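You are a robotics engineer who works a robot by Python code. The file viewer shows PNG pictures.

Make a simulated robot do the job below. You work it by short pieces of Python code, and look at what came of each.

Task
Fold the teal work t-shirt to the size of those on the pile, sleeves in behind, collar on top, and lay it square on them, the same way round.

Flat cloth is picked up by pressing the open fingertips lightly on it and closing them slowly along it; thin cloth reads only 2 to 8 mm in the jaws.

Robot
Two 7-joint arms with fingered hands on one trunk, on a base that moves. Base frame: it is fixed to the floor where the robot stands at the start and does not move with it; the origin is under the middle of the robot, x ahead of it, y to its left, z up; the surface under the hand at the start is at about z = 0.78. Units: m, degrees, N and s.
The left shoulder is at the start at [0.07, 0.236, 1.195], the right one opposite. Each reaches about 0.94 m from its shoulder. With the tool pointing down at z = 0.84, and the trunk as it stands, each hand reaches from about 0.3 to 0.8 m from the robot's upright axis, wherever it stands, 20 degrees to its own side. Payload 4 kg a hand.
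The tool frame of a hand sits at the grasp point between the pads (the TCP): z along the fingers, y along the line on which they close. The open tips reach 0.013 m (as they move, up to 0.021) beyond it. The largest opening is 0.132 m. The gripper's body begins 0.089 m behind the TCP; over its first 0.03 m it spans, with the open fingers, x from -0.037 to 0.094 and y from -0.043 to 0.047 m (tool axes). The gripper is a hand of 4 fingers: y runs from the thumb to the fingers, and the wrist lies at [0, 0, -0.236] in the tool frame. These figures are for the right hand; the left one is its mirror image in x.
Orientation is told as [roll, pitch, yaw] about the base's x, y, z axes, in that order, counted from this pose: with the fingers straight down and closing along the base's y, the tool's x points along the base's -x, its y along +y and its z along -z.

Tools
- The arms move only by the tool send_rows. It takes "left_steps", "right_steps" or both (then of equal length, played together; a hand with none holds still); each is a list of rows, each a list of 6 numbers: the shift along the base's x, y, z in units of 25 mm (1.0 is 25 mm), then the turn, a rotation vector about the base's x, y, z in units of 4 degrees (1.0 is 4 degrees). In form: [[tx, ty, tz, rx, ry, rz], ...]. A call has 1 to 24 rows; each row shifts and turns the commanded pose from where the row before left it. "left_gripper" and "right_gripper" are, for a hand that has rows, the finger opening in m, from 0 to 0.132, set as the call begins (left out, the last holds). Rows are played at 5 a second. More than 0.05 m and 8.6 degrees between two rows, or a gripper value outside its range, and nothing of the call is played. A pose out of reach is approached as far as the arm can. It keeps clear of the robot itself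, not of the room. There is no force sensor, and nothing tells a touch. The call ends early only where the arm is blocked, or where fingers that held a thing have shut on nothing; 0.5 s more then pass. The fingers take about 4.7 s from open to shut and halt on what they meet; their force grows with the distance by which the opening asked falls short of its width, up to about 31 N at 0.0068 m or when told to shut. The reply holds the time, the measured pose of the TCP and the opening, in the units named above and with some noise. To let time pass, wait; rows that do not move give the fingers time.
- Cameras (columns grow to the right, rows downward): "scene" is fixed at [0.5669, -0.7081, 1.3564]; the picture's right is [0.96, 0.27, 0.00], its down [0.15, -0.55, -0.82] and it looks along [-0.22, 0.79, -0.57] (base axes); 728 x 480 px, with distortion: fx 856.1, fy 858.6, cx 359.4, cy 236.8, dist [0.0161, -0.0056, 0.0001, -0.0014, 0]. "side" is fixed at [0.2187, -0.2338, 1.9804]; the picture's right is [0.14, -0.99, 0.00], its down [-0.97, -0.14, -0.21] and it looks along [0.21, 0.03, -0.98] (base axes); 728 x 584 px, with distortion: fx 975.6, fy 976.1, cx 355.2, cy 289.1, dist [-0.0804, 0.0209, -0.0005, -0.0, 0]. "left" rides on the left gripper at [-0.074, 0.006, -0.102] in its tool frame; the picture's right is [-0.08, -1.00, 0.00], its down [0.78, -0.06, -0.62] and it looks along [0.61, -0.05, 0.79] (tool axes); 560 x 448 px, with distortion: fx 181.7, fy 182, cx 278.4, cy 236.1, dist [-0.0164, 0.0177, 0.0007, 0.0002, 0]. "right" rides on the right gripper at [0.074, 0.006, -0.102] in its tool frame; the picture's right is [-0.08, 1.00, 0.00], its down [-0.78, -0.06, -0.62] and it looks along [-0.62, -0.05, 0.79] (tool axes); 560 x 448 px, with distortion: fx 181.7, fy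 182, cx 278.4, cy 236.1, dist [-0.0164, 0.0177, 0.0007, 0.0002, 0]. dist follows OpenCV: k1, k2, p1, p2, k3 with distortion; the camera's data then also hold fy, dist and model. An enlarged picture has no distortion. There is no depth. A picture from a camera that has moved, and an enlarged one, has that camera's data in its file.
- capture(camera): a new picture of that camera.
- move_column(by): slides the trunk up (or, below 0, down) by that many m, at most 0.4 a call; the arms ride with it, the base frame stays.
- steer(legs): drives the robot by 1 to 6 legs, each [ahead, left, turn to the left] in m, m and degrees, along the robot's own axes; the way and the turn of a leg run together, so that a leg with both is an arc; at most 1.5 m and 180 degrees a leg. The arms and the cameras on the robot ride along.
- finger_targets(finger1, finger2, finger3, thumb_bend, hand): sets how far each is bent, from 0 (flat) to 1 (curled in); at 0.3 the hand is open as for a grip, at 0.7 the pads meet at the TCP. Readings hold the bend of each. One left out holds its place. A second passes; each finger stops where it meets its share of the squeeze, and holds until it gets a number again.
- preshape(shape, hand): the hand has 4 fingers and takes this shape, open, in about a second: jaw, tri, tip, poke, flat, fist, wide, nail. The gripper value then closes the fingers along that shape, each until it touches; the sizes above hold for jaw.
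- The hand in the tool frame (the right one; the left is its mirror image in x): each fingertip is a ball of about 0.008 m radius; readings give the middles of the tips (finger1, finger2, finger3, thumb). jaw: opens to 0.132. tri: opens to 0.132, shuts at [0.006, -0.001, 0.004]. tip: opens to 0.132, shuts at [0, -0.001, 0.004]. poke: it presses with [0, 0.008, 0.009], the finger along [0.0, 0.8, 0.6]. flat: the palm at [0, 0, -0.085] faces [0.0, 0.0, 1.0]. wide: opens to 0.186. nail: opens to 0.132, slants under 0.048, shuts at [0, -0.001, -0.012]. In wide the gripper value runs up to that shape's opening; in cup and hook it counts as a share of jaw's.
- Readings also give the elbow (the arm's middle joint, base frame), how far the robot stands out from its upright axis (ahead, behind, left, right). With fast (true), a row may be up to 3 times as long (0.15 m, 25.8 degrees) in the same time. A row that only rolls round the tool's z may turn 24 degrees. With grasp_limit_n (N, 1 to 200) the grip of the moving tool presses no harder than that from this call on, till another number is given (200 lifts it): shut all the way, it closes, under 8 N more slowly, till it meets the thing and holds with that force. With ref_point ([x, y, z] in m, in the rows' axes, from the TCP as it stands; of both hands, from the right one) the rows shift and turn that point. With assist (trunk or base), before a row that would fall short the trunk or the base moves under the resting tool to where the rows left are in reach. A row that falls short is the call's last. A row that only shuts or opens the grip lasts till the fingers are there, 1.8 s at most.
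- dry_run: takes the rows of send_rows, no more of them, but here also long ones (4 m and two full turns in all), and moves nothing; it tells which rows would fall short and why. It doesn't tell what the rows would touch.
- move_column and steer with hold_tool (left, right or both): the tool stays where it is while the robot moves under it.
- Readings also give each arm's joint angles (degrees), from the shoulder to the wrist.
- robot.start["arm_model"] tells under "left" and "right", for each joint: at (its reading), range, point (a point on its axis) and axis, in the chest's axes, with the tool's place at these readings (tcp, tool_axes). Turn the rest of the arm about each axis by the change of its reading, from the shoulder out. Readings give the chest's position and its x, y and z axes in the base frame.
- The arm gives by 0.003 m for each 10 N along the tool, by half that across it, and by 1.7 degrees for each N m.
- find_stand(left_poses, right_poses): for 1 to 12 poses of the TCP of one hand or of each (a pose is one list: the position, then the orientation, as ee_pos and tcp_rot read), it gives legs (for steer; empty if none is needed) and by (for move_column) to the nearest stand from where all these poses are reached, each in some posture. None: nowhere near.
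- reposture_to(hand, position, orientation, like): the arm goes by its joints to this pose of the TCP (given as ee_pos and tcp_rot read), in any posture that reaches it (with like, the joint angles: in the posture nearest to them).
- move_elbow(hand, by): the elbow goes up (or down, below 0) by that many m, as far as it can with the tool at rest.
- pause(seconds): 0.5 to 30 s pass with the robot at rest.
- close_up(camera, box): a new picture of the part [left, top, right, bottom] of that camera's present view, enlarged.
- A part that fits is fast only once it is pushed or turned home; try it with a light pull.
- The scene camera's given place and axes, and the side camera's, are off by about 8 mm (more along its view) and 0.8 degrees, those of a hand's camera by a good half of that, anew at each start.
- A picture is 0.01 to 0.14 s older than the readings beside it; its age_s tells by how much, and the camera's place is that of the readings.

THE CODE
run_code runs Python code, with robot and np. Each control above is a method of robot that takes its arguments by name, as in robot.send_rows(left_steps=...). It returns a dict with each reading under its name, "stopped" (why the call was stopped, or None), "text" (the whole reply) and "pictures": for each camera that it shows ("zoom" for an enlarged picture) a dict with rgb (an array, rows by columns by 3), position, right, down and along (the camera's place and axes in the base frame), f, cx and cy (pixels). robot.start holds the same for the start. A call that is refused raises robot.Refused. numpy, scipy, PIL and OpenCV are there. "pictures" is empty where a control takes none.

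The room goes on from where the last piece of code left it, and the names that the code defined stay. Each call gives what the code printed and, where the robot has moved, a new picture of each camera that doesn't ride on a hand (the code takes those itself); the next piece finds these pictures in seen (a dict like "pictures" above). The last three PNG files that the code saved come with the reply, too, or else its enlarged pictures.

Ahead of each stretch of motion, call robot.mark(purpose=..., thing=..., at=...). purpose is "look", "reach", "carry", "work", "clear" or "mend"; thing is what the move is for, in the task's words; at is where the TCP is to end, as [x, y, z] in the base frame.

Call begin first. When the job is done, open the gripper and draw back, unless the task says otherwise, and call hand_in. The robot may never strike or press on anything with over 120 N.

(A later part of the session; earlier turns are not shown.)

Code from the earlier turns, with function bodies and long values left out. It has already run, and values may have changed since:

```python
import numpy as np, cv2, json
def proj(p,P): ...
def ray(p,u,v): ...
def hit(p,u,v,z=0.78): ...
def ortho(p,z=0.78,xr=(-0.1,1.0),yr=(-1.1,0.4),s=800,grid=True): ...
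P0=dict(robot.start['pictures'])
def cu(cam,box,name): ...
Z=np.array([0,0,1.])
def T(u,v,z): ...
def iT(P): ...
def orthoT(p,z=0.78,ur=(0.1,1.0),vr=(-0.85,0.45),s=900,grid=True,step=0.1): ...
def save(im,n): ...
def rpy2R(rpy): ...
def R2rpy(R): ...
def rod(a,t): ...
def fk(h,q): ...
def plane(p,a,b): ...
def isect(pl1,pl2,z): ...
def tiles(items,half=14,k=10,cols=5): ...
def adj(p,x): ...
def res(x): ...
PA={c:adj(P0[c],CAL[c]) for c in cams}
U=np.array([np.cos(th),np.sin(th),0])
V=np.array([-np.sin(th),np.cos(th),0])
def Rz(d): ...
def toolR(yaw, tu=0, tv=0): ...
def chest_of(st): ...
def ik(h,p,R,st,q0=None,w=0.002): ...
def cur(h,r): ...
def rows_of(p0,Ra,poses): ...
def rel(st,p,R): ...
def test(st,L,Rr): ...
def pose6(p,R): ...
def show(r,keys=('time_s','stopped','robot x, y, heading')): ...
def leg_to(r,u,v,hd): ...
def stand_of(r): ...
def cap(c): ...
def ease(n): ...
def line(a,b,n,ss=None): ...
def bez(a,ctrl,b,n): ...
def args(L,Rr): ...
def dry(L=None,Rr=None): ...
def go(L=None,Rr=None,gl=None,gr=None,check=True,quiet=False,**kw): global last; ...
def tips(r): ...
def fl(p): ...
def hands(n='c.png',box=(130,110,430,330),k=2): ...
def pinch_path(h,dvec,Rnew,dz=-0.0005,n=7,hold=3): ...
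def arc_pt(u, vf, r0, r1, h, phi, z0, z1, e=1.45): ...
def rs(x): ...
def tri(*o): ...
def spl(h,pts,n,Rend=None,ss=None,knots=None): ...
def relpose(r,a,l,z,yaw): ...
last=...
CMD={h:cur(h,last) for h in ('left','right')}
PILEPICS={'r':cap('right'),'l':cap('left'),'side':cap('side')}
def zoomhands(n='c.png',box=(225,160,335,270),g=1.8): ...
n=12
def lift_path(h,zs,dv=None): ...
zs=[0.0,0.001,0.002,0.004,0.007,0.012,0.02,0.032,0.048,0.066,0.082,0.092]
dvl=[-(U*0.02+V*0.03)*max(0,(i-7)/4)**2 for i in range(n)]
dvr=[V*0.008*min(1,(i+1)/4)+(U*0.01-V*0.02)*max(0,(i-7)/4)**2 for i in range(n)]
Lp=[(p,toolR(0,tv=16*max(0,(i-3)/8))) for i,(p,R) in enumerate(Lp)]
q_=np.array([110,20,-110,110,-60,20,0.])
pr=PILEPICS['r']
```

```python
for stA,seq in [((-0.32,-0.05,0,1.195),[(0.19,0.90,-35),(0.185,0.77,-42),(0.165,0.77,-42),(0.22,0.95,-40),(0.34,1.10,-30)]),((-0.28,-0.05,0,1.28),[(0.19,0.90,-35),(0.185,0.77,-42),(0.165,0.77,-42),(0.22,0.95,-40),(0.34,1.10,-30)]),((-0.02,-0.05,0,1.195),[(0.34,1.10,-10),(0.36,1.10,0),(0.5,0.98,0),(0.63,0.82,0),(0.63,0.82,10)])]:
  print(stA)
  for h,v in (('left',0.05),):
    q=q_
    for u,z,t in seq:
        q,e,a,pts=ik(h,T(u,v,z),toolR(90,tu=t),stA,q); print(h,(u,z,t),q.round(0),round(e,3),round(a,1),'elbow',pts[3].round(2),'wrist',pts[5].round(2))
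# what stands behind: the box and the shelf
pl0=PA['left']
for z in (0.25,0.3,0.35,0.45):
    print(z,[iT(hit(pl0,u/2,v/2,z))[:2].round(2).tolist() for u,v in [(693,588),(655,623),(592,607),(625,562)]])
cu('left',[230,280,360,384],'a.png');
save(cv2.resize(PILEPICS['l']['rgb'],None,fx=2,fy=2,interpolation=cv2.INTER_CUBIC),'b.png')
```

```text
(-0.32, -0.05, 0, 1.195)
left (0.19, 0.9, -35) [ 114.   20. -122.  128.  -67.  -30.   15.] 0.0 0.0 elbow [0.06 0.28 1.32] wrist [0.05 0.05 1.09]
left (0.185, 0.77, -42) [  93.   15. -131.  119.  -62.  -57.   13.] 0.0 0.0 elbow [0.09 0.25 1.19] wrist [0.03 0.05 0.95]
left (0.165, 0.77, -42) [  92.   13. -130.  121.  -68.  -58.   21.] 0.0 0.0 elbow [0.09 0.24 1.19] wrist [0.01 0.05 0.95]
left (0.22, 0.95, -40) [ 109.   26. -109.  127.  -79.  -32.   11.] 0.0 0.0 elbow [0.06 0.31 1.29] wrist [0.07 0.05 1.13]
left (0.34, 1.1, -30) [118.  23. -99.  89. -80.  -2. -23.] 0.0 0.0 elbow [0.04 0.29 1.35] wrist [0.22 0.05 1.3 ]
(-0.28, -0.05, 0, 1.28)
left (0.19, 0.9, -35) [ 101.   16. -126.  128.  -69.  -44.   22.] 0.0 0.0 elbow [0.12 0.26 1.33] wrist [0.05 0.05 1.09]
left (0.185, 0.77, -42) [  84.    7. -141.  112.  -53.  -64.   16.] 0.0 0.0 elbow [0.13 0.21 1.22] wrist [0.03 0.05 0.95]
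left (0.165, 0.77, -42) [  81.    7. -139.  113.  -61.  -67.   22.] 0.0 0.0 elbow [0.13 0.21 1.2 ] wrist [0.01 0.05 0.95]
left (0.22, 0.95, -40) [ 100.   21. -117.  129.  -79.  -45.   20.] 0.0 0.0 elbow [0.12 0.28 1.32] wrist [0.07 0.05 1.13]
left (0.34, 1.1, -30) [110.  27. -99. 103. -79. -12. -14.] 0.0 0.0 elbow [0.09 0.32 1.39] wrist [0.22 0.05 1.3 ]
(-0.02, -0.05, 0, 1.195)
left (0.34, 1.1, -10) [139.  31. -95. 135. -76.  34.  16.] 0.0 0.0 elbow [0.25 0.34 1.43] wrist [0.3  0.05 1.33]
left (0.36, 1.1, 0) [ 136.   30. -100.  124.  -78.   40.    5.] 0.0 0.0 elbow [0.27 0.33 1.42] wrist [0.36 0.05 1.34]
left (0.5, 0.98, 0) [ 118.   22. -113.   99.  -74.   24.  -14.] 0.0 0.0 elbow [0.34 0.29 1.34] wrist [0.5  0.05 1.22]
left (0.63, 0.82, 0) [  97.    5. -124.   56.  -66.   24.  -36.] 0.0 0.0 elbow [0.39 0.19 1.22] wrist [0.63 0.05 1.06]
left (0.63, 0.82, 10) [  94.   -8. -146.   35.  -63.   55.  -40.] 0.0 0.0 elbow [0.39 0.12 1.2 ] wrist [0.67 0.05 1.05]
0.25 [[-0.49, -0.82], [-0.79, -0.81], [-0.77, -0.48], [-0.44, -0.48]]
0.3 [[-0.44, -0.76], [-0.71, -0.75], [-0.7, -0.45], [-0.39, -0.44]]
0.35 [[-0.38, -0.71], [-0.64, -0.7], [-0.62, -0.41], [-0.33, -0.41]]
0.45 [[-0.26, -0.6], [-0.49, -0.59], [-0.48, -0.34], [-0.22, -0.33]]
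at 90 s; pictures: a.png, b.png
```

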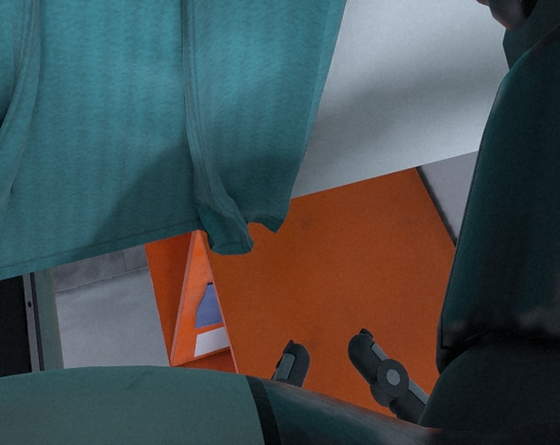

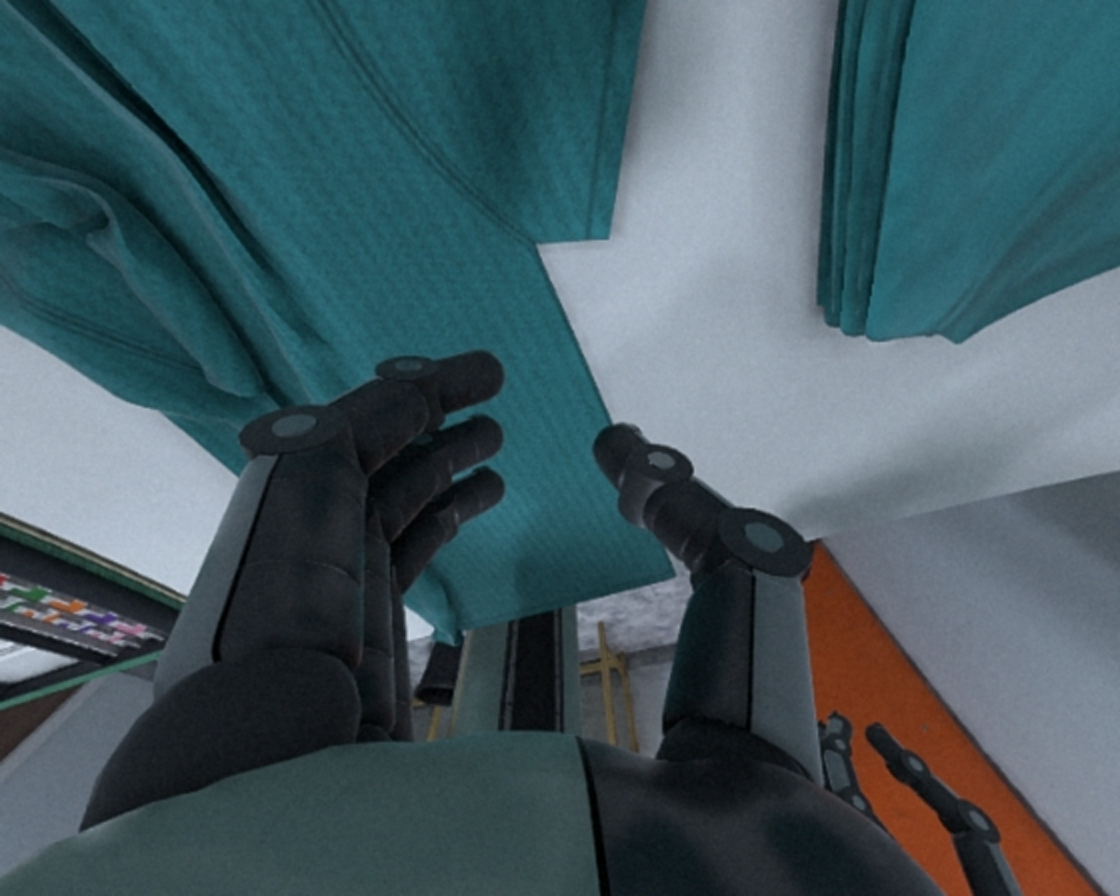

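```python
zz=robot.close_up(camera='left',box=[230,280,360,384])['pictures']['zoom']
def vline(p,a): d=iT(ray(p,*a)); o=iT(p['position']); return o[:2],d[:2]/np.linalg.norm(d[:2])
Ls=[vline(zz,(430,195)),vline(PILEPICS['l'],(970/2,715/2)),vline(PA['left'],(665/2,670/2))]
A=sum(np.eye(2)-np.outer(d,d) for o,d in Ls); b=sum((np.eye(2)-np.outer(d,d))@o for o,d in Ls); X=np.linalg.solve(A,b); print('right edge',X,[float(np.cross(np.r_[d,0],np.r_[X-o,0])[2]) for o,d in Ls])
for o,d in Ls: print('at v=-0.76',o+d*(-0.76-o[1])/d[1])
for px in [(220,300),(158,305)]:
    o,d=vline(zz,px); print([ (o+d*(u-o[0])/d[0]).round(2) for u in (X[0],X[0]-0.8)])
```

```text
right edge [-0.77575327 -0.78777037] [0.01838603631021485, -0.011408402157414732, -0.0071489233651843564]
at v=-0.76 [-0.76092459 -0.76      ]
at v=-0.76 [-0.66614338 -0.76      ]
at v=-0.76 [-0.72540111 -0.76      ]
[array([-0.78, -0.3 ]), array([-1.58, -0.45])]
[array([-0.78, -0.19]), array([-1.58, -0.28])]
at 90 s; pictures: 162_zoom.png
```

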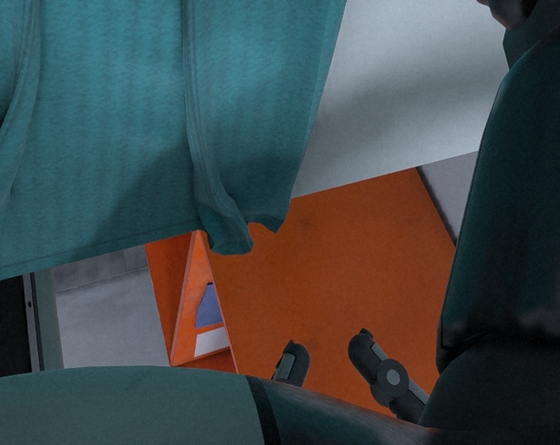

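```python
robot.mark(purpose='reach',thing='hem of the teal t-shirt',at=fl(T(0.185,-0.05,0.775)))
last=robot.steer(legs=[leg_to(last,-0.31,-0.045,0)]); show(last)
CMD={h:cur(h,last) for h in ('left','right')}
sd=cap('side'); save(orthoT(sd,z=0.785,ur=(0.12,0.95),vr=(-0.35,0.25),s=1200,step=0.05),'a.png')
save(orthoT(sd,z=0.785,ur=(0.12,0.35),vr=(-0.25,0.2),s=3000,step=0.02),'b.png')
cu('scene',[0,200,300,420],'c.png');
st=stand_of(last); c,Rc=chest_of(st)
hv={'left':(T(0.18,0.05,0.86),toolR(90,tu=-40)),'right':(T(0.18,-0.155,0.86),toolR(90,tu=-40))}
q1,e,a,pts=ik('left',*hv['left'],st,[110,20,-122,125,-67,-35,15]); print(q1.round(0),e,a)
q0=np.array(last['left_joint angles'])
for s in np.linspace(0,1,11):
    p,R,pts=fk('left',q0+(q1-q0)*s); print(round(s,1),iT(c+Rc@p).round(2),'wrist',iT(c+Rc@pts[5]).round(2),'elbow',iT(c+Rc@pts[3]).round(2))
L=bez(CMD['left'],[T(0.2,0.3,0.92)],hv['left'],22); Rr=bez(CMD['right'],[T(0.1,-0.14,0.90)],hv['right'],22); print(dry(L,Rr))
```

```text
{'time_s': 96.4, 'stopped': "stopped in leg 1: the robot was blocked (the scanner: something stands in the base's way); the commanded pose is now the measured one", 'robot x, y, heading': [-0.2647, 0.048, -21.5]}
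 stand [-0.268 -0.025] -5.8 chest z 1.1952
  left tcp [0.189  0.4516 0.9208] rot [-16.    0.1  48.1] w 0.0351 elbow [-0.16  0.55  1.19] q [100.2, 98.0, -92.9, 109.6, -82.5, 7.5, -113.4]
  right tcp [-0.0317  0.0121  0.8975] rot [-0.1 -0.2 48. ] w 0.0299 elbow [ 0.1  -0.22  1.32] q [113.3, -8.5, -99.6, 131.4, -65.1, 8.4, 86.1]
[ 108.    2. -129.  138.  -83.  -41.   56.] 1.056168651058121e-07 5.871066246124954e-05
0.0 [0.19 0.45 0.92] wrist [0.14 0.5  1.15] elbow [-0.16  0.56  1.19]
0.1 [0.21 0.4  0.91] wrist [0.17 0.43 1.14] elbow [-0.1   0.55  1.2 ]
0.2 [0.23 0.36 0.9 ] wrist [0.19 0.36 1.14] elbow [-0.05  0.53  1.21]
0.3 [0.24 0.31 0.9 ] wrist [0.2  0.3  1.13] elbow [0.   0.51 1.22]
0.4 [0.25 0.26 0.89] wrist [0.19 0.23 1.12] elbow [0.05 0.47 1.23]
0.5 [0.25 0.22 0.88] wrist [0.18 0.18 1.11] elbow [0.09 0.43 1.25]
0.6 [0.24 0.18 0.88] wrist [0.15 0.13 1.09] elbow [0.12 0.38 1.26]
0.7 [0.23 0.14 0.87] wrist [0.12 0.1  1.08] elbow [0.14 0.33 1.27]
0.8 [0.22 0.1  0.87] wrist [0.09 0.07 1.07] elbow [0.16 0.28 1.28]
0.9 [0.2  0.08 0.86] wrist [0.06 0.06 1.05] elbow [0.16 0.22 1.28]
1.0 [0.18 0.05 0.86] wrist [0.03 0.05 1.04] elbow [0.16 0.16 1.29]
left hand would fall short: row 13, 14, 15, 16, 17, 18, 19, 20, 21, 22 (row 13: joint 4 at its end (1 is at the shoulder); short by 0.018 m and 2.0 degrees; the last pose is in reach with the trunk moved by 0.1 m; with assist the robot looks for a place from which the rows are in reach)
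at 96 s; pictures: scene, side, a.png, b.png, c.png
```

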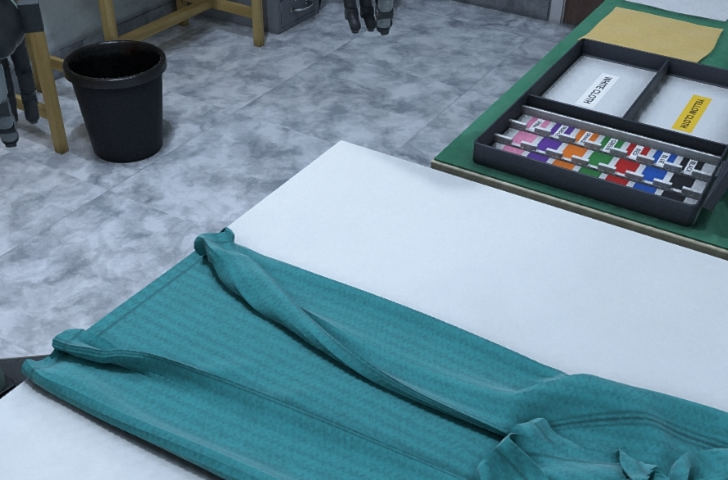

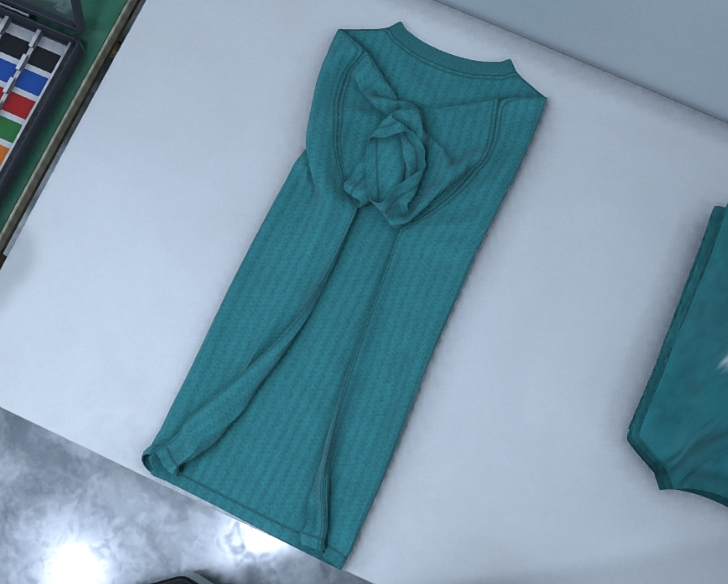

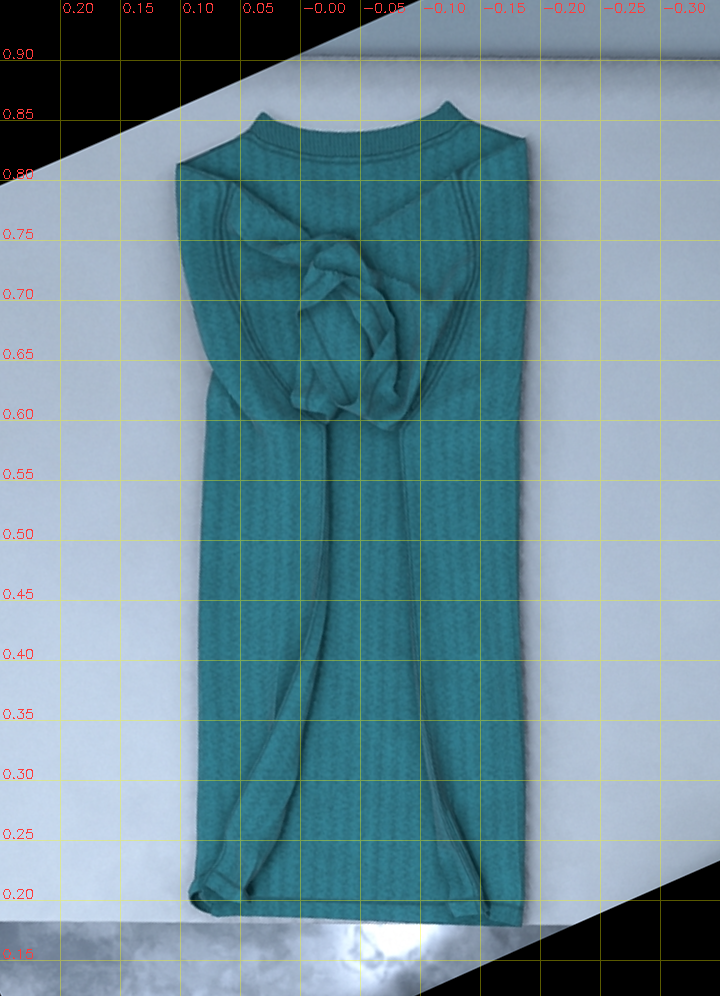

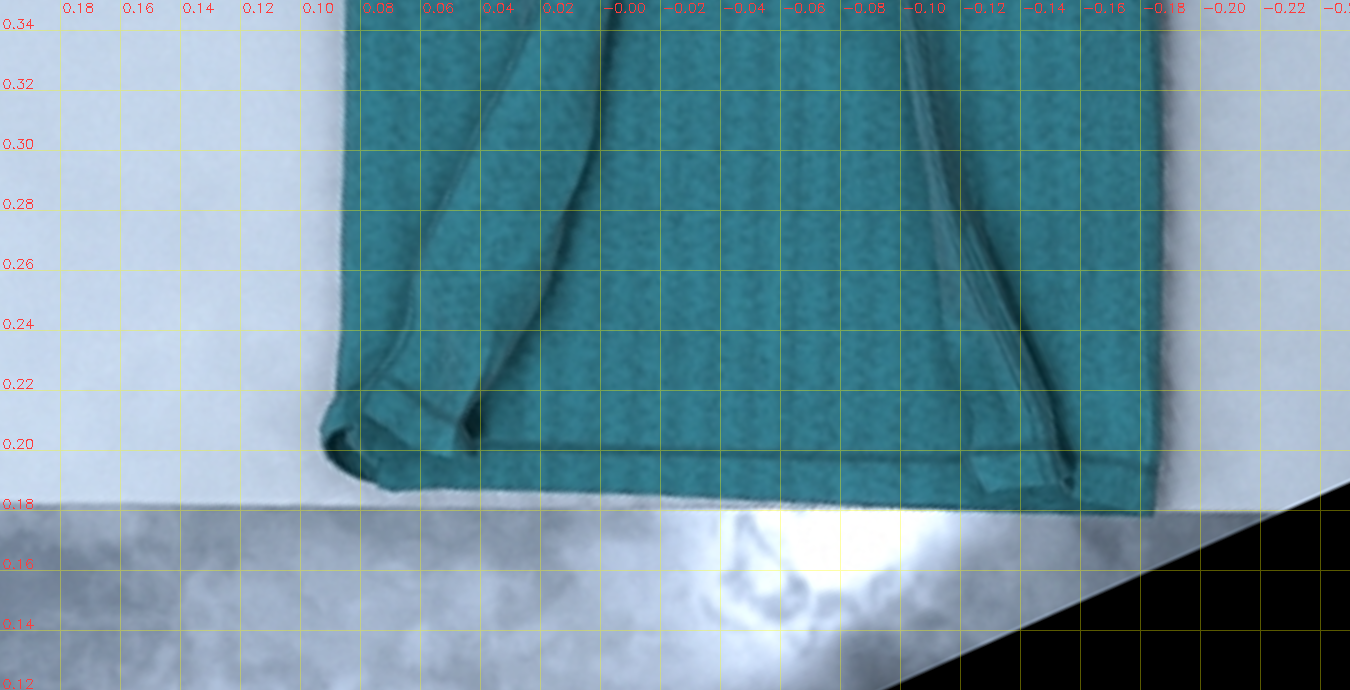

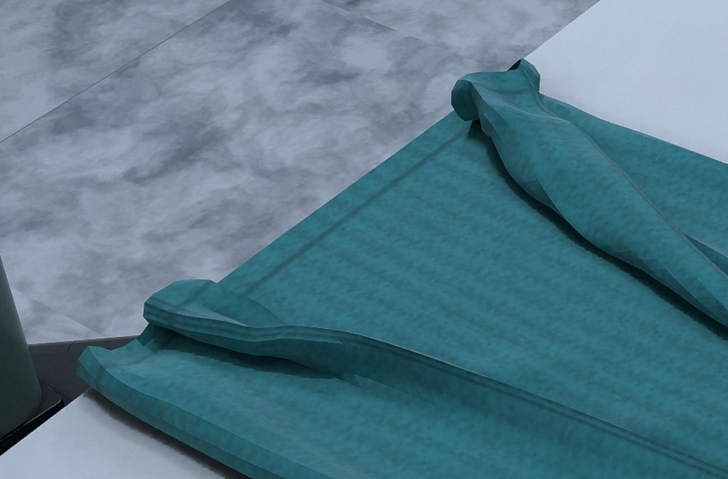

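```python
def thumb_pose(u,v,z,g,tilt):
    R=toolR(90,tu=-tilt); return (T(u,v,z)-R@np.array([0,-(g/2+0.010),0.0035]),R)
for dz in (0.08,0.12,0.16):
  stA=(st[0],st[1],st[2],1.195+dz); print(dz)
  for h,v in (('left',0.05),('right',-0.15)):
    q=np.array([100,15,-130,120,-65,-45,15.])
    for P_ in [thumb_pose(0.223,v,0.86,0.06,40),thumb_pose(0.223,v,0.791,0.06,40),thumb_pose(0.188,v,0.791,0.06,40),thumb_pose(0.188,v,0.791,0.0,40),(T(0.2,v,0.95),toolR(90,tu=-35)),(T(0.3,v,1.1),toolR(90,tu=-25))]:
        q,e,a,pts=ik(h,*P_,stA,q); print(h,iT(P_[0]).round(3),q.round(0),round(e,3),round(a,1))
```

```text
0.08
left [0.19  0.05  0.837] [  91.    5. -135.  124.  -80.  -55.   45.] 0.0 0.0
left [0.19  0.05  0.768] [  83.    4. -140.  114.  -67.  -61.   34.] 0.0 0.0
left [0.155 0.05  0.768] [  79.    0. -140.  116.  -81.  -62.   51.] 0.0 0.0
left [0.178 0.05  0.787] [  84.    4. -138.  117.  -76.  -60.   43.] 0.0 0.0
left [0.2  0.05 0.95] [ 107.   16. -121.  135.  -80.  -36.   36.] 0.0 0.0
left [0.3  0.05 1.1 ] [ 120.   30. -106.  115.  -78.   -2.   -0.] 0.0 0.0
right [ 0.19  -0.15   0.837] [  93.   12. -135.  122.  -57.  -58.   12.] 0.0 0.0
right [ 0.19  -0.15   0.768] [  87.    8. -143.  113.  -40.  -61.    2.] 0.0 0.0
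right [ 0.155 -0.15   0.768] [  83.    9. -140.  117.  -50.  -67.    8.] 0.0 0.0
right [ 0.178 -0.15   0.787] [  87.   11. -138.  117.  -48.  -63.    4.] 0.0 0.0
right [ 0.2  -0.15  0.95] [  99.   23. -112.  131.  -78.  -40.   13.] 0.0 0.0
right [ 0.3  -0.15  1.1 ] [112.  26. -97. 107. -80.  -5. -14.] 0.0 0.0
0.12
left [0.19  0.05  0.837] [  84.    8. -135.  118.  -75.  -61.   37.] 0.0 0.0
left [0.19  0.05  0.768] [  79.    5. -142.  107.  -57.  -63.   24.] 0.0 0.0
left [0.155 0.05  0.768] [  73.    5. -139.  109.  -71.  -67.   36.] 0.0 0.0
left [0.178 0.05  0.787] [  77.    8. -137.  111.  -68.  -65.   30.] 0.0 0.0
left [0.2  0.05 0.95] [ 100.   15. -123.  131.  -80.  -42.   35.] 0.0 0.0
left [0.3  0.05 1.1 ] [ 113.   30. -105.  115.  -79.   -8.    0.] 0.0 0.0
right [ 0.19  -0.15   0.837] [  90.   10. -140.  117.  -48.  -60.    6.] 0.0 0.0
right [ 0.19  -0.15   0.768] [  82.    8. -146.  107.  -31.  -62.   -7.] 0.0 0.0
right [ 0.155 -0.15   0.768] [  79.    9. -144.  111.  -35.  -67.   -5.] 0.0 0.0
right [ 0.178 -0.15   0.787] [  82.   11. -142.  112.  -36.  -64.   -6.] 0.0 0.0
right [ 0.2  -0.15  0.95] [  97.   21. -119.  128.  -70.  -45.   10.] 0.0 0.0
right [ 0.3  -0.15  1.1 ] [108.  26. -99. 108. -78.  -9. -14.] 0.0 0.0
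0.16
left [0.19  0.05  0.837] [  79.    9. -136.  112.  -66.  -64.   26.] 0.0 0.0
left [0.19  0.05  0.768] [  74.    7. -143.  101.  -46.  -65.   12.] 0.0 0.0
left [0.155 0.05  0.768] [  69.    7. -140.  103.  -55.  -70.   19.] 0.0 0.0
left [0.178 0.05  0.787] [  73.    9. -139.  105.  -54.  -67.   16.] 0.0 0.0
left [0.2  0.05 0.95] [  92.   16. -124.  127.  -79.  -48.   31.] 0.0 0.0
left [0.3  0.05 1.1 ] [ 106.   30. -104.  115.  -79.  -14.   -1.] 0.0 0.0
right [ 0.19  -0.15   0.837] [  85.   10. -143.  112.  -37.  -62.   -3.] 0.0 0.0
right [ 0.19  -0.15   0.768] [  76.   10. -146.  101.  -20.  -62.  -19.] 0.0 0.0
right [ 0.155 -0.15   0.768] [  74.   11. -146.  105.  -19.  -67.  -20.] 0.0 0.0
right [ 0.178 -0.15   0.787] [  76.   13. -143.  106.  -23.  -65.  -21.] 0.0 0.0
right [ 0.2  -0.15  0.95] [  90.   22. -119.  124.  -67.  -51.    3.] 0.0 0.0
right [ 0.3  -0.15  1.1 ] [ 103.   26. -100.  108.  -76.  -15.  -14.] 0.0 0.0
at 96 s; pictures: none, as the robot has not moved
```

```python
last=robot.move_column(by=0.13); show(last)
CMD={h:cur(h,last) for h in ('left','right')}
hv={'left':thumb_pose(0.223,0.05,0.85,0.06,40),'right':thumb_pose(0.222,-0.15,0.85,0.06,40)}
L=bez(CMD['left'],[T(0.22,0.2,0.98)],hv['left'],20); Rr=bez(CMD['right'],[T(0.12,-0.15,0.98)],hv['right'],20)
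print(dry(L,Rr))
L2=L+[thumb_pose(0.223,0.05,0.791,0.06,40),thumb_pose(0.188,0.05,0.791,0.06,40),(T(0.2,0.05,0.95),toolR(90,tu=-35)),(T(0.35,0.05,1.1),toolR(90,tu=-20))]
R2=Rr+[thumb_pose(0.222,-0.15,0.791,0.06,40),thumb_pose(0.187,-0.15,0.791,0.06,40),(T(0.2,-0.15,0.95),toolR(90,tu=-35)),(T(0.35,-0.15,1.1),toolR(90,tu=-20))]
print(dry(L2,R2))
```

```text
{'time_s': 98.5, 'stopped': None, 'robot x, y, heading': [-0.2647, 0.048, -21.5]}
 stand [-0.268 -0.025] -5.8 chest z 1.3238
  left tcp [0.189  0.4516 1.0498] rot [-16.    0.   48.1] w 0.0351 elbow [-0.16  0.55  1.32] q [99.0, 98.0, -91.9, 109.8, -82.3, 7.5, -113.2]
  right tcp [-0.0313  0.013   1.0264] rot [ 0.  -0.2 48. ] w 0.0299 elbow [ 0.1  -0.22  1.45] q [113.4, -8.6, -99.6, 131.4, -65.0, 8.5, 86.1]
every row is in reach
left hand would fall short: row 24 (row 24: joint 6 at its end (1 is at the shoulder); short by 0.09 m and 6.0 degrees; another posture of the arm reaches the last pose; with assist the robot looks for a place from which the rows are in reach)
at 99 s; pictures: scene, side
```

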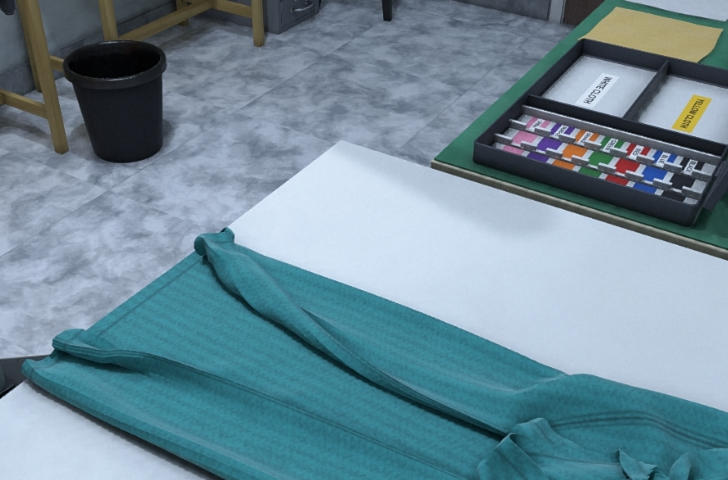

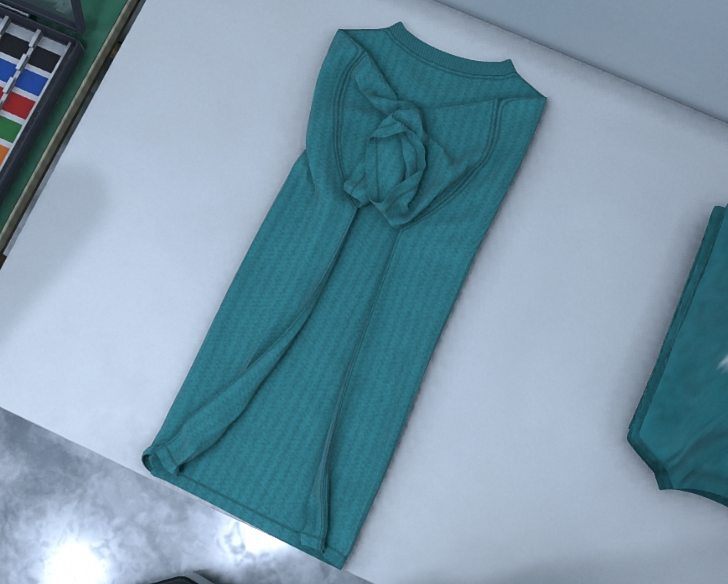

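```python
hv={'left':thumb_pose(0.223,0.05,0.92,0.06,38),'right':thumb_pose(0.222,-0.15,0.92,0.06,38)}
st=stand_of(last); c,Rc=chest_of(st)
q1,e,a,pts=ik('left',*hv['left'],st,[90,12,-132,122,-70,-55,30]); print(q1.round(0),e,a)
q0=np.array(last['left_joint angles'])
W=np.array([iT(c+Rc@fk('left',q0+(q1-q0)*s)[0]) for s in np.linspace(0,1,21)]); print(W.min(0),W.max(0))
go(None,bez(CMD['right'],[T(0.12,-0.15,0.98)],hv['right'],15),gr=0.06,quiet=True)
p6=pose6(*hv['left'])
last=robot.reposture_to(hand='left',position=p6[:3],orientation=p6[3:],like=[float(x) for x in q1]); show(last)
CMD['left']=hv['left']
L2=[thumb_pose(0.223,0.05,0.791,0.06,40),thumb_pose(0.188,0.05,0.791,0.06,40),(T(0.2,0.05,0.95),toolR(90,tu=-35)),(T(0.35,0.05,1.1),toolR(90,tu=-20))]
R2=[thumb_pose(0.222,-0.15,0.791,0.06,40),thumb_pose(0.187,-0.15,0.791,0.06,40),(T(0.2,-0.15,0.95),toolR(90,tu=-35)),(T(0.35,-0.15,1.1),toolR(90,tu=-20))]
print(dry(L2,R2)); hands(box=(0,0,560,448),k=1.2)
```

```text
[  92.    8. -131.  126.  -79.  -53.   41.] 3.836617498340189e-08 2.030277652502373e-05
[0.18657646 0.05000001 0.89813156] [0.24894328 0.45405017 1.0527676 ]
  err left [-0.0002 -0.0004  0.0009]  err right [-0.0005 -0.0012  0.0002]
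{'time_s': 106.6, 'stopped': None, 'robot x, y, heading': [-0.2647, 0.048, -21.5]}
 stand [-0.268 -0.025] -5.8 chest z 1.3247
  left tcp [0.19   0.0498 0.8983] rot [-37.8   0.1  90. ] w 0.0351 elbow [0.17 0.18 1.33] q [94.7, 6.3, -134.6, 126.7, -76.7, -52.2, 43.6]
  right tcp [ 0.1881 -0.1518  0.8987] rot [-37.8  -0.2  90.1] w 0.0589 elbow [ 0.11 -0.36  1.33] q [94.1, 13.4, -131.0, 124.7, -61.7, -55.4, 13.1]
every row is in reach
at 107 s; pictures: scene, side, c.png
```

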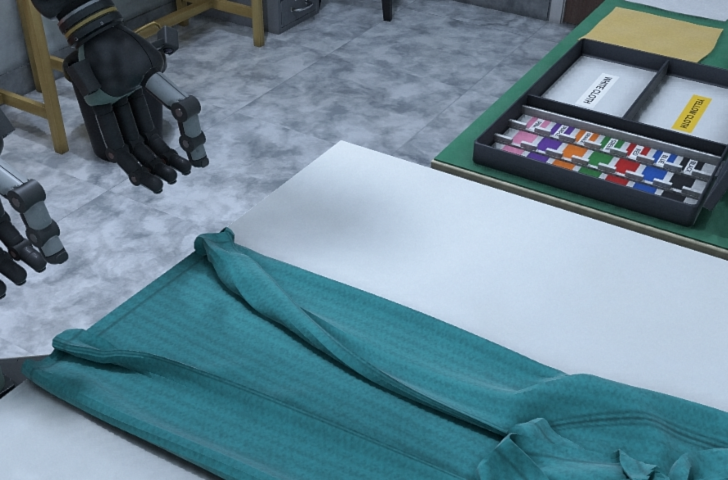

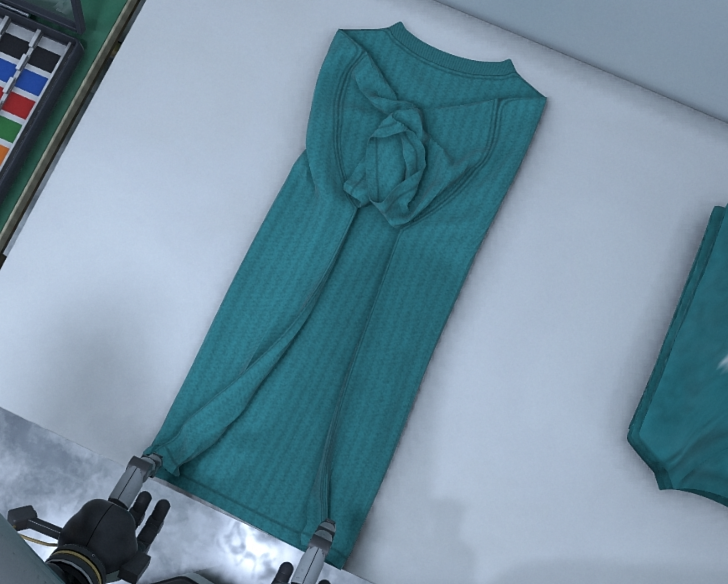

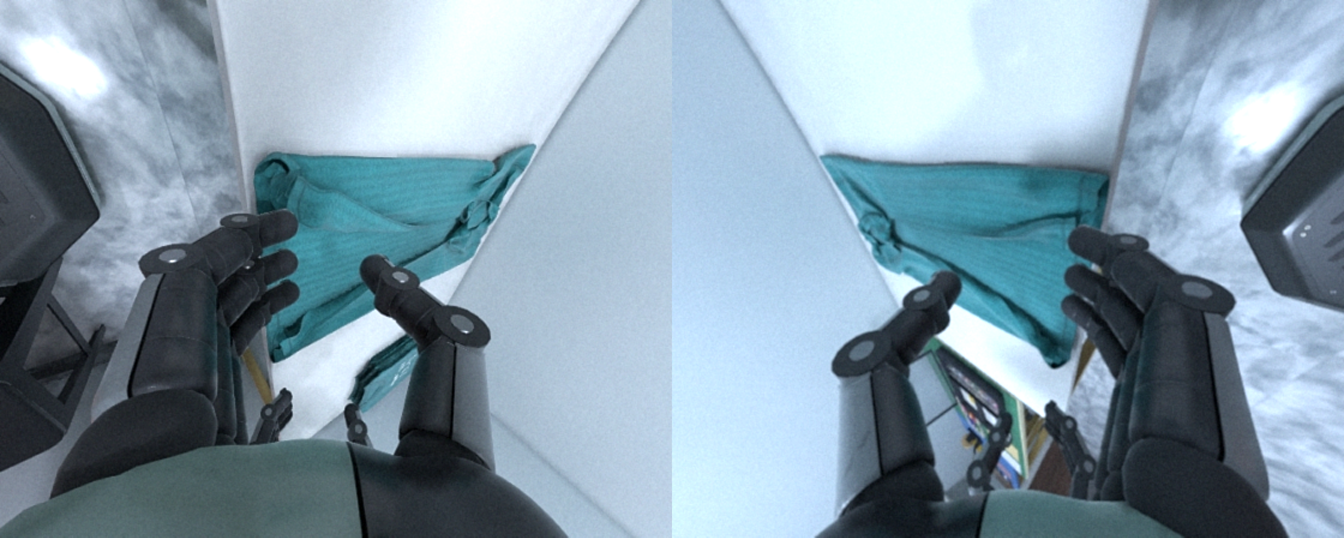

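```python
STOOL=cap('left')
gL=thumb_pose(0.224,0.055,0.792,0.06,40); gR=thumb_pose(0.222,-0.153,0.790,0.06,40)
ss=np.array([0.08,0.22,0.4,0.58,0.73,0.85,0.93,0.98,1.0])
go(line(CMD['left'],gL,9,ss),line(CMD['right'],gR,9,ss),gl=0.06); tips(last); zoomhands(box=(190,130,370,300),g=1.4)
cu('scene',[0,180,300,420],'a.png');
```

```text
{'time_s': 108.9, 'stopped': None, 'robot x, y, heading': [-0.2647, 0.048, -21.5]}
 stand [-0.268 -0.025] -5.8 chest z 1.3244
  left tcp [0.1909 0.0549 0.7705] rot [-40.4   0.   90. ] w 0.0615 elbow [0.15 0.23 1.21] q [74.7, 13.5, -137.0, 107.9, -52.2, -68.5, 11.1]
  right tcp [ 0.1878 -0.1554  0.7686] rot [-40.1  -0.2  90. ] w 0.0603 elbow [ 0.09 -0.38  1.22] q [75.7, 17.5, -138.7, 107.4, -21.4, -65.5, -27.2]
  err left [-0.0002 -0.0001  0.0015]  err right [-0.0014 -0.0024  0.0016]
  left tips [[0.1651, 0.0777, 0.7423], [0.1657, 0.0549, 0.7428], [0.1651, 0.0323, 0.7416], [0.2254, 0.0549, 0.7945]] tool z [0.0048 0.0048 0.0053 0.0041] bend [0.52, 0.52, 0.52, 0.51]
  right tips [[0.1609, -0.1781, 0.7402], [0.1619, -0.1554, 0.7398], [0.1623, -0.1327, 0.7412], [0.2204, -0.1553, 0.7914]] tool z [0.0044 0.0054 0.0046 0.0036] bend [0.52, 0.52, 0.52, 0.52]
at 109 s; pictures: scene, side, c.png, a.png
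```

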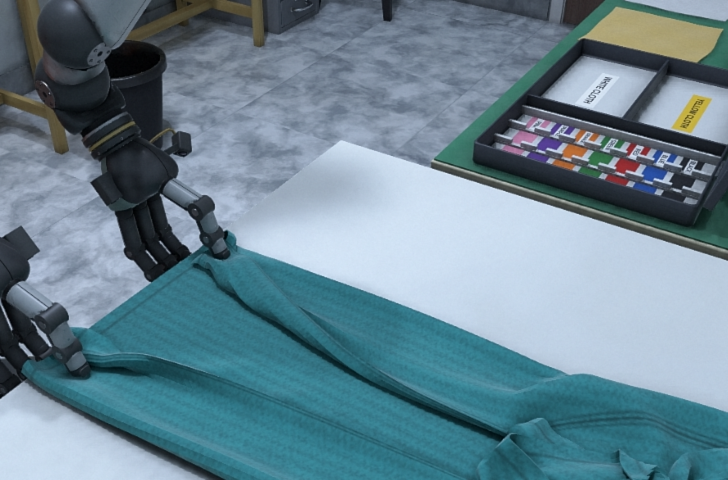

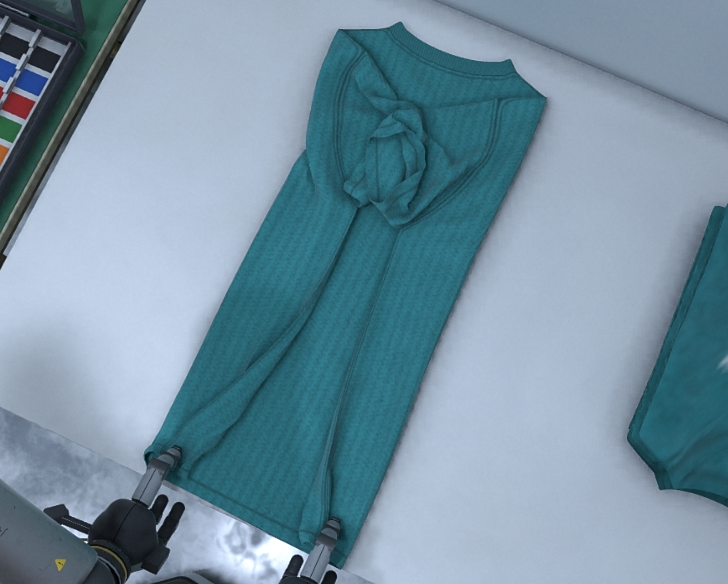

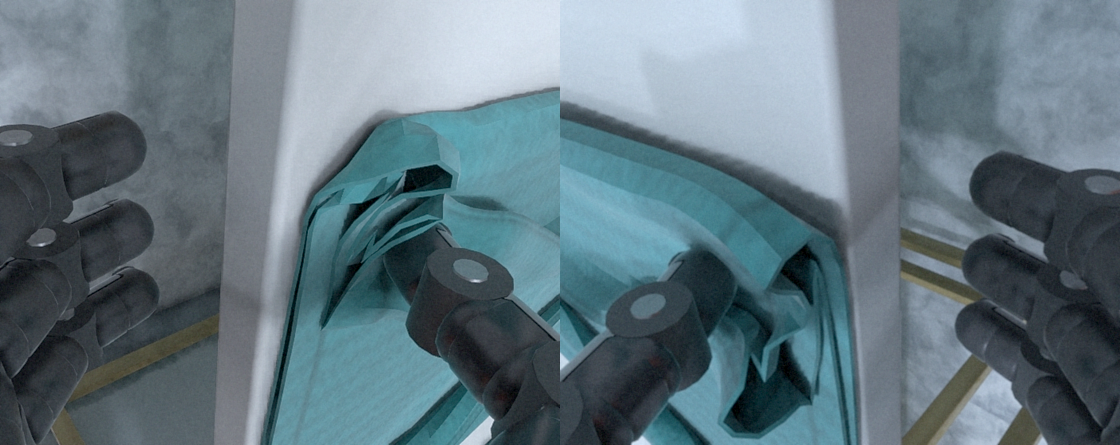

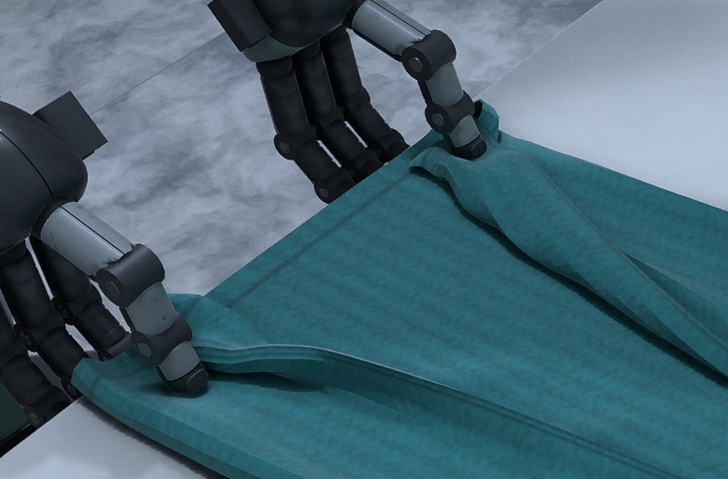

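```python
gL=thumb_pose(0.188,0.055,0.7905,0.06,40); gR=thumb_pose(0.188,-0.153,0.7885,0.06,40)
ss=np.array([0.05,0.2,0.42,0.66,0.87,1.0])
Lp=[(p*np.array([1,1,0])+Z*gL[0][2],R) for p,R in line(CMD['left'],gL,6,ss)]; Rp=[(p*np.array([1,1,0])+Z*gR[0][2],R) for p,R in line(CMD['right'],gR,6,ss)]
go(Lp,Rp); tips(last); zoomhands(box=(190,130,370,300),g=1.4)
cu('scene',[0,180,300,420],'a.png');
save(orthoT(cap('side'),z=0.785,ur=(0.1,0.95),vr=(-0.35,0.25),s=1100,step=0.05),'b.png')
```

```text
{'time_s': 110.7, 'stopped': None, 'robot x, y, heading': [-0.2647, 0.048, -21.5]}
 stand [-0.268 -0.025] -5.8 chest z 1.3249
  left tcp [0.1572 0.055  0.7698] rot [-40.5   0.1  90. ] w 0.0603 elbow [0.13 0.26 1.17] q [66.3, 18.7, -128.5, 110.2, -58.9, -76.6, 8.9]
  right tcp [ 0.1548 -0.155   0.7679] rot [-40.3  -0.2  90. ] w 0.0603 elbow [ 0.09 -0.38  1.21] q [74.3, 17.3, -140.5, 110.9, -20.2, -70.5, -26.5]
  err left [ 0.0021 -0.      0.0023]  err right [-0.0003 -0.002   0.0024]
  left tips [[0.1315, 0.0777, 0.7415], [0.1321, 0.0549, 0.7421], [0.1314, 0.0323, 0.7409], [0.1904, 0.0554, 0.7946]] tool z [0.0048 0.0048 0.0053 0.0027] bend [0.52, 0.52, 0.52, 0.51]
  right tips [[0.1281, -0.1777, 0.7394], [0.1291, -0.155, 0.739], [0.1294, -0.1323, 0.7404], [0.1874, -0.1549, 0.7908]] tool z [0.0044 0.0054 0.0046 0.0036] bend [0.52, 0.52, 0.52, 0.52]
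at 111 s; pictures: scene, side, c.png, a.png, b.png
```

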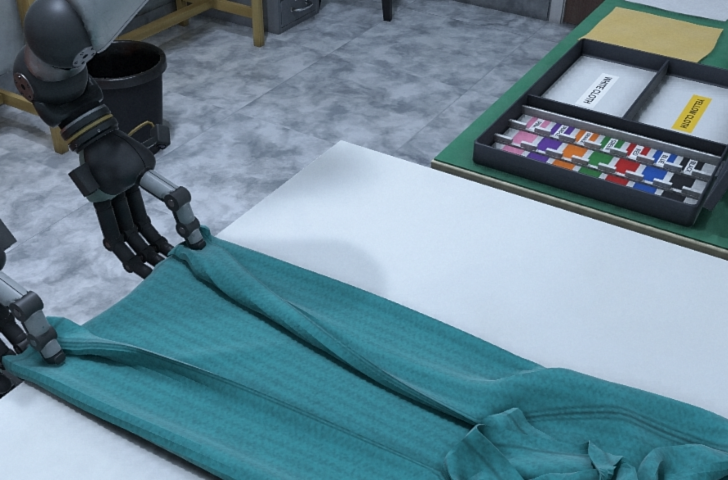

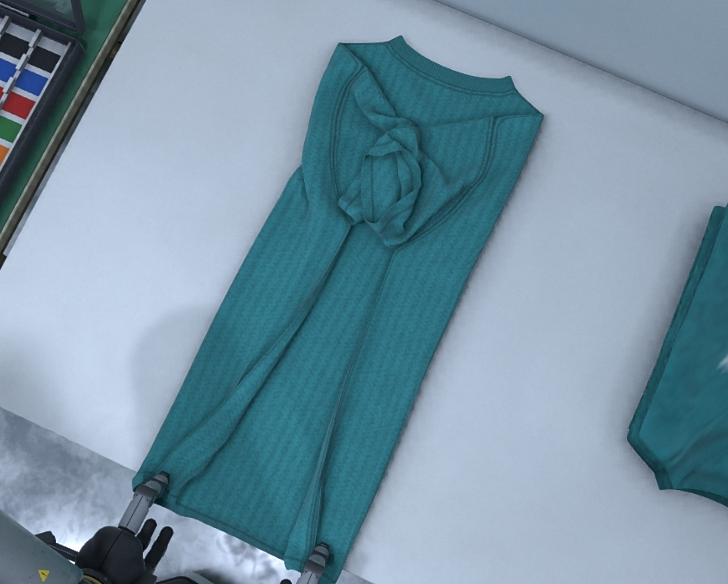

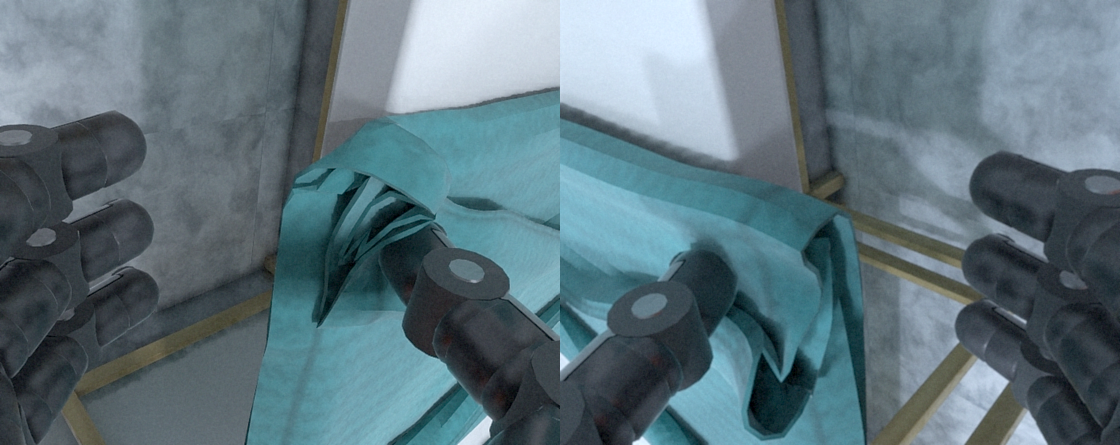

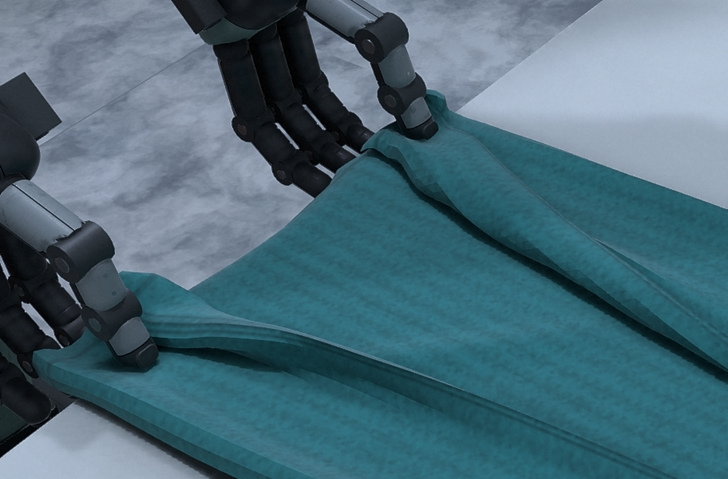

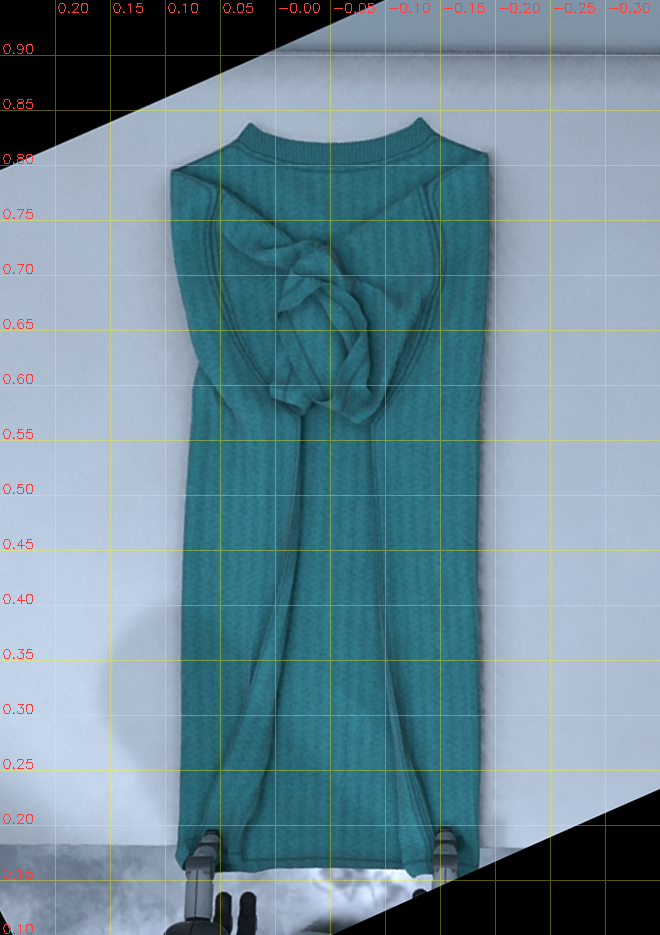

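```python
n=10
Lp=[thumb_pose(0.187,0.055,0.7905+0.002*min(i/n,1),0.06-0.055*min(i/n,1),40) for i in range(1,n+4)]
Rp=[thumb_pose(0.187,-0.153,0.7885+0.002*min(i/n,1),0.06-0.055*min(i/n,1),40) for i in range(1,n+4)]
go(Lp,Rp,gl=0.0015,gr=0.0015); tips(last); zoomhands(box=(190,130,370,300),g=1.4)
for h in ('left','right'): F=np.array(last[h+'_fingertips']); print(h,np.linalg.norm(F[1]-F[3]))
cu('scene',[0,180,300,420],'a.png');
```

```text
{'time_s': 114.1, 'stopped': None, 'robot x, y, heading': [-0.2648, 0.048, -21.5]}
 stand [-0.268 -0.025] -5.8 chest z 1.3249
  left tcp [0.1754 0.0544 0.7882] rot [-39.9   0.   90. ] w 0.0133 elbow [0.14 0.27 1.19] q [68.9, 20.4, -126.3, 111.7, -60.8, -73.6, 8.1]
  right tcp [ 0.1699 -0.1553  0.7856] rot [-39.6  -0.2  90.4] w 0.0203 elbow [ 0.08 -0.4   1.22] q [75.5, 20.4, -136.0, 112.2, -24.9, -68.2, -27.2]
  err left [ 0.0002 -0.0006  0.0011]  err right [-0.0053 -0.0023  0.0005]
  left tips [[0.1827, 0.0777, 0.7943], [0.1781, 0.0548, 0.7868], [0.1818, 0.0315, 0.7938], [0.1955, 0.0536, 0.8044]] tool z [ 0.      0.0028 -0.0002  0.0004] bend [0.77, 0.74, 0.77, 0.58]
  right tips [[0.1717, -0.1778, 0.7819], [0.1708, -0.1558, 0.78], [0.1711, -0.132, 0.7782], [0.1984, -0.1549, 0.8052]] tool z [0.0039 0.0049 0.0066 0.0031] bend [0.73, 0.72, 0.71, 0.54]
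left 0.024745908752761534
right 0.037451835736049044
at 114 s; pictures: scene, side, c.png, a.png
```

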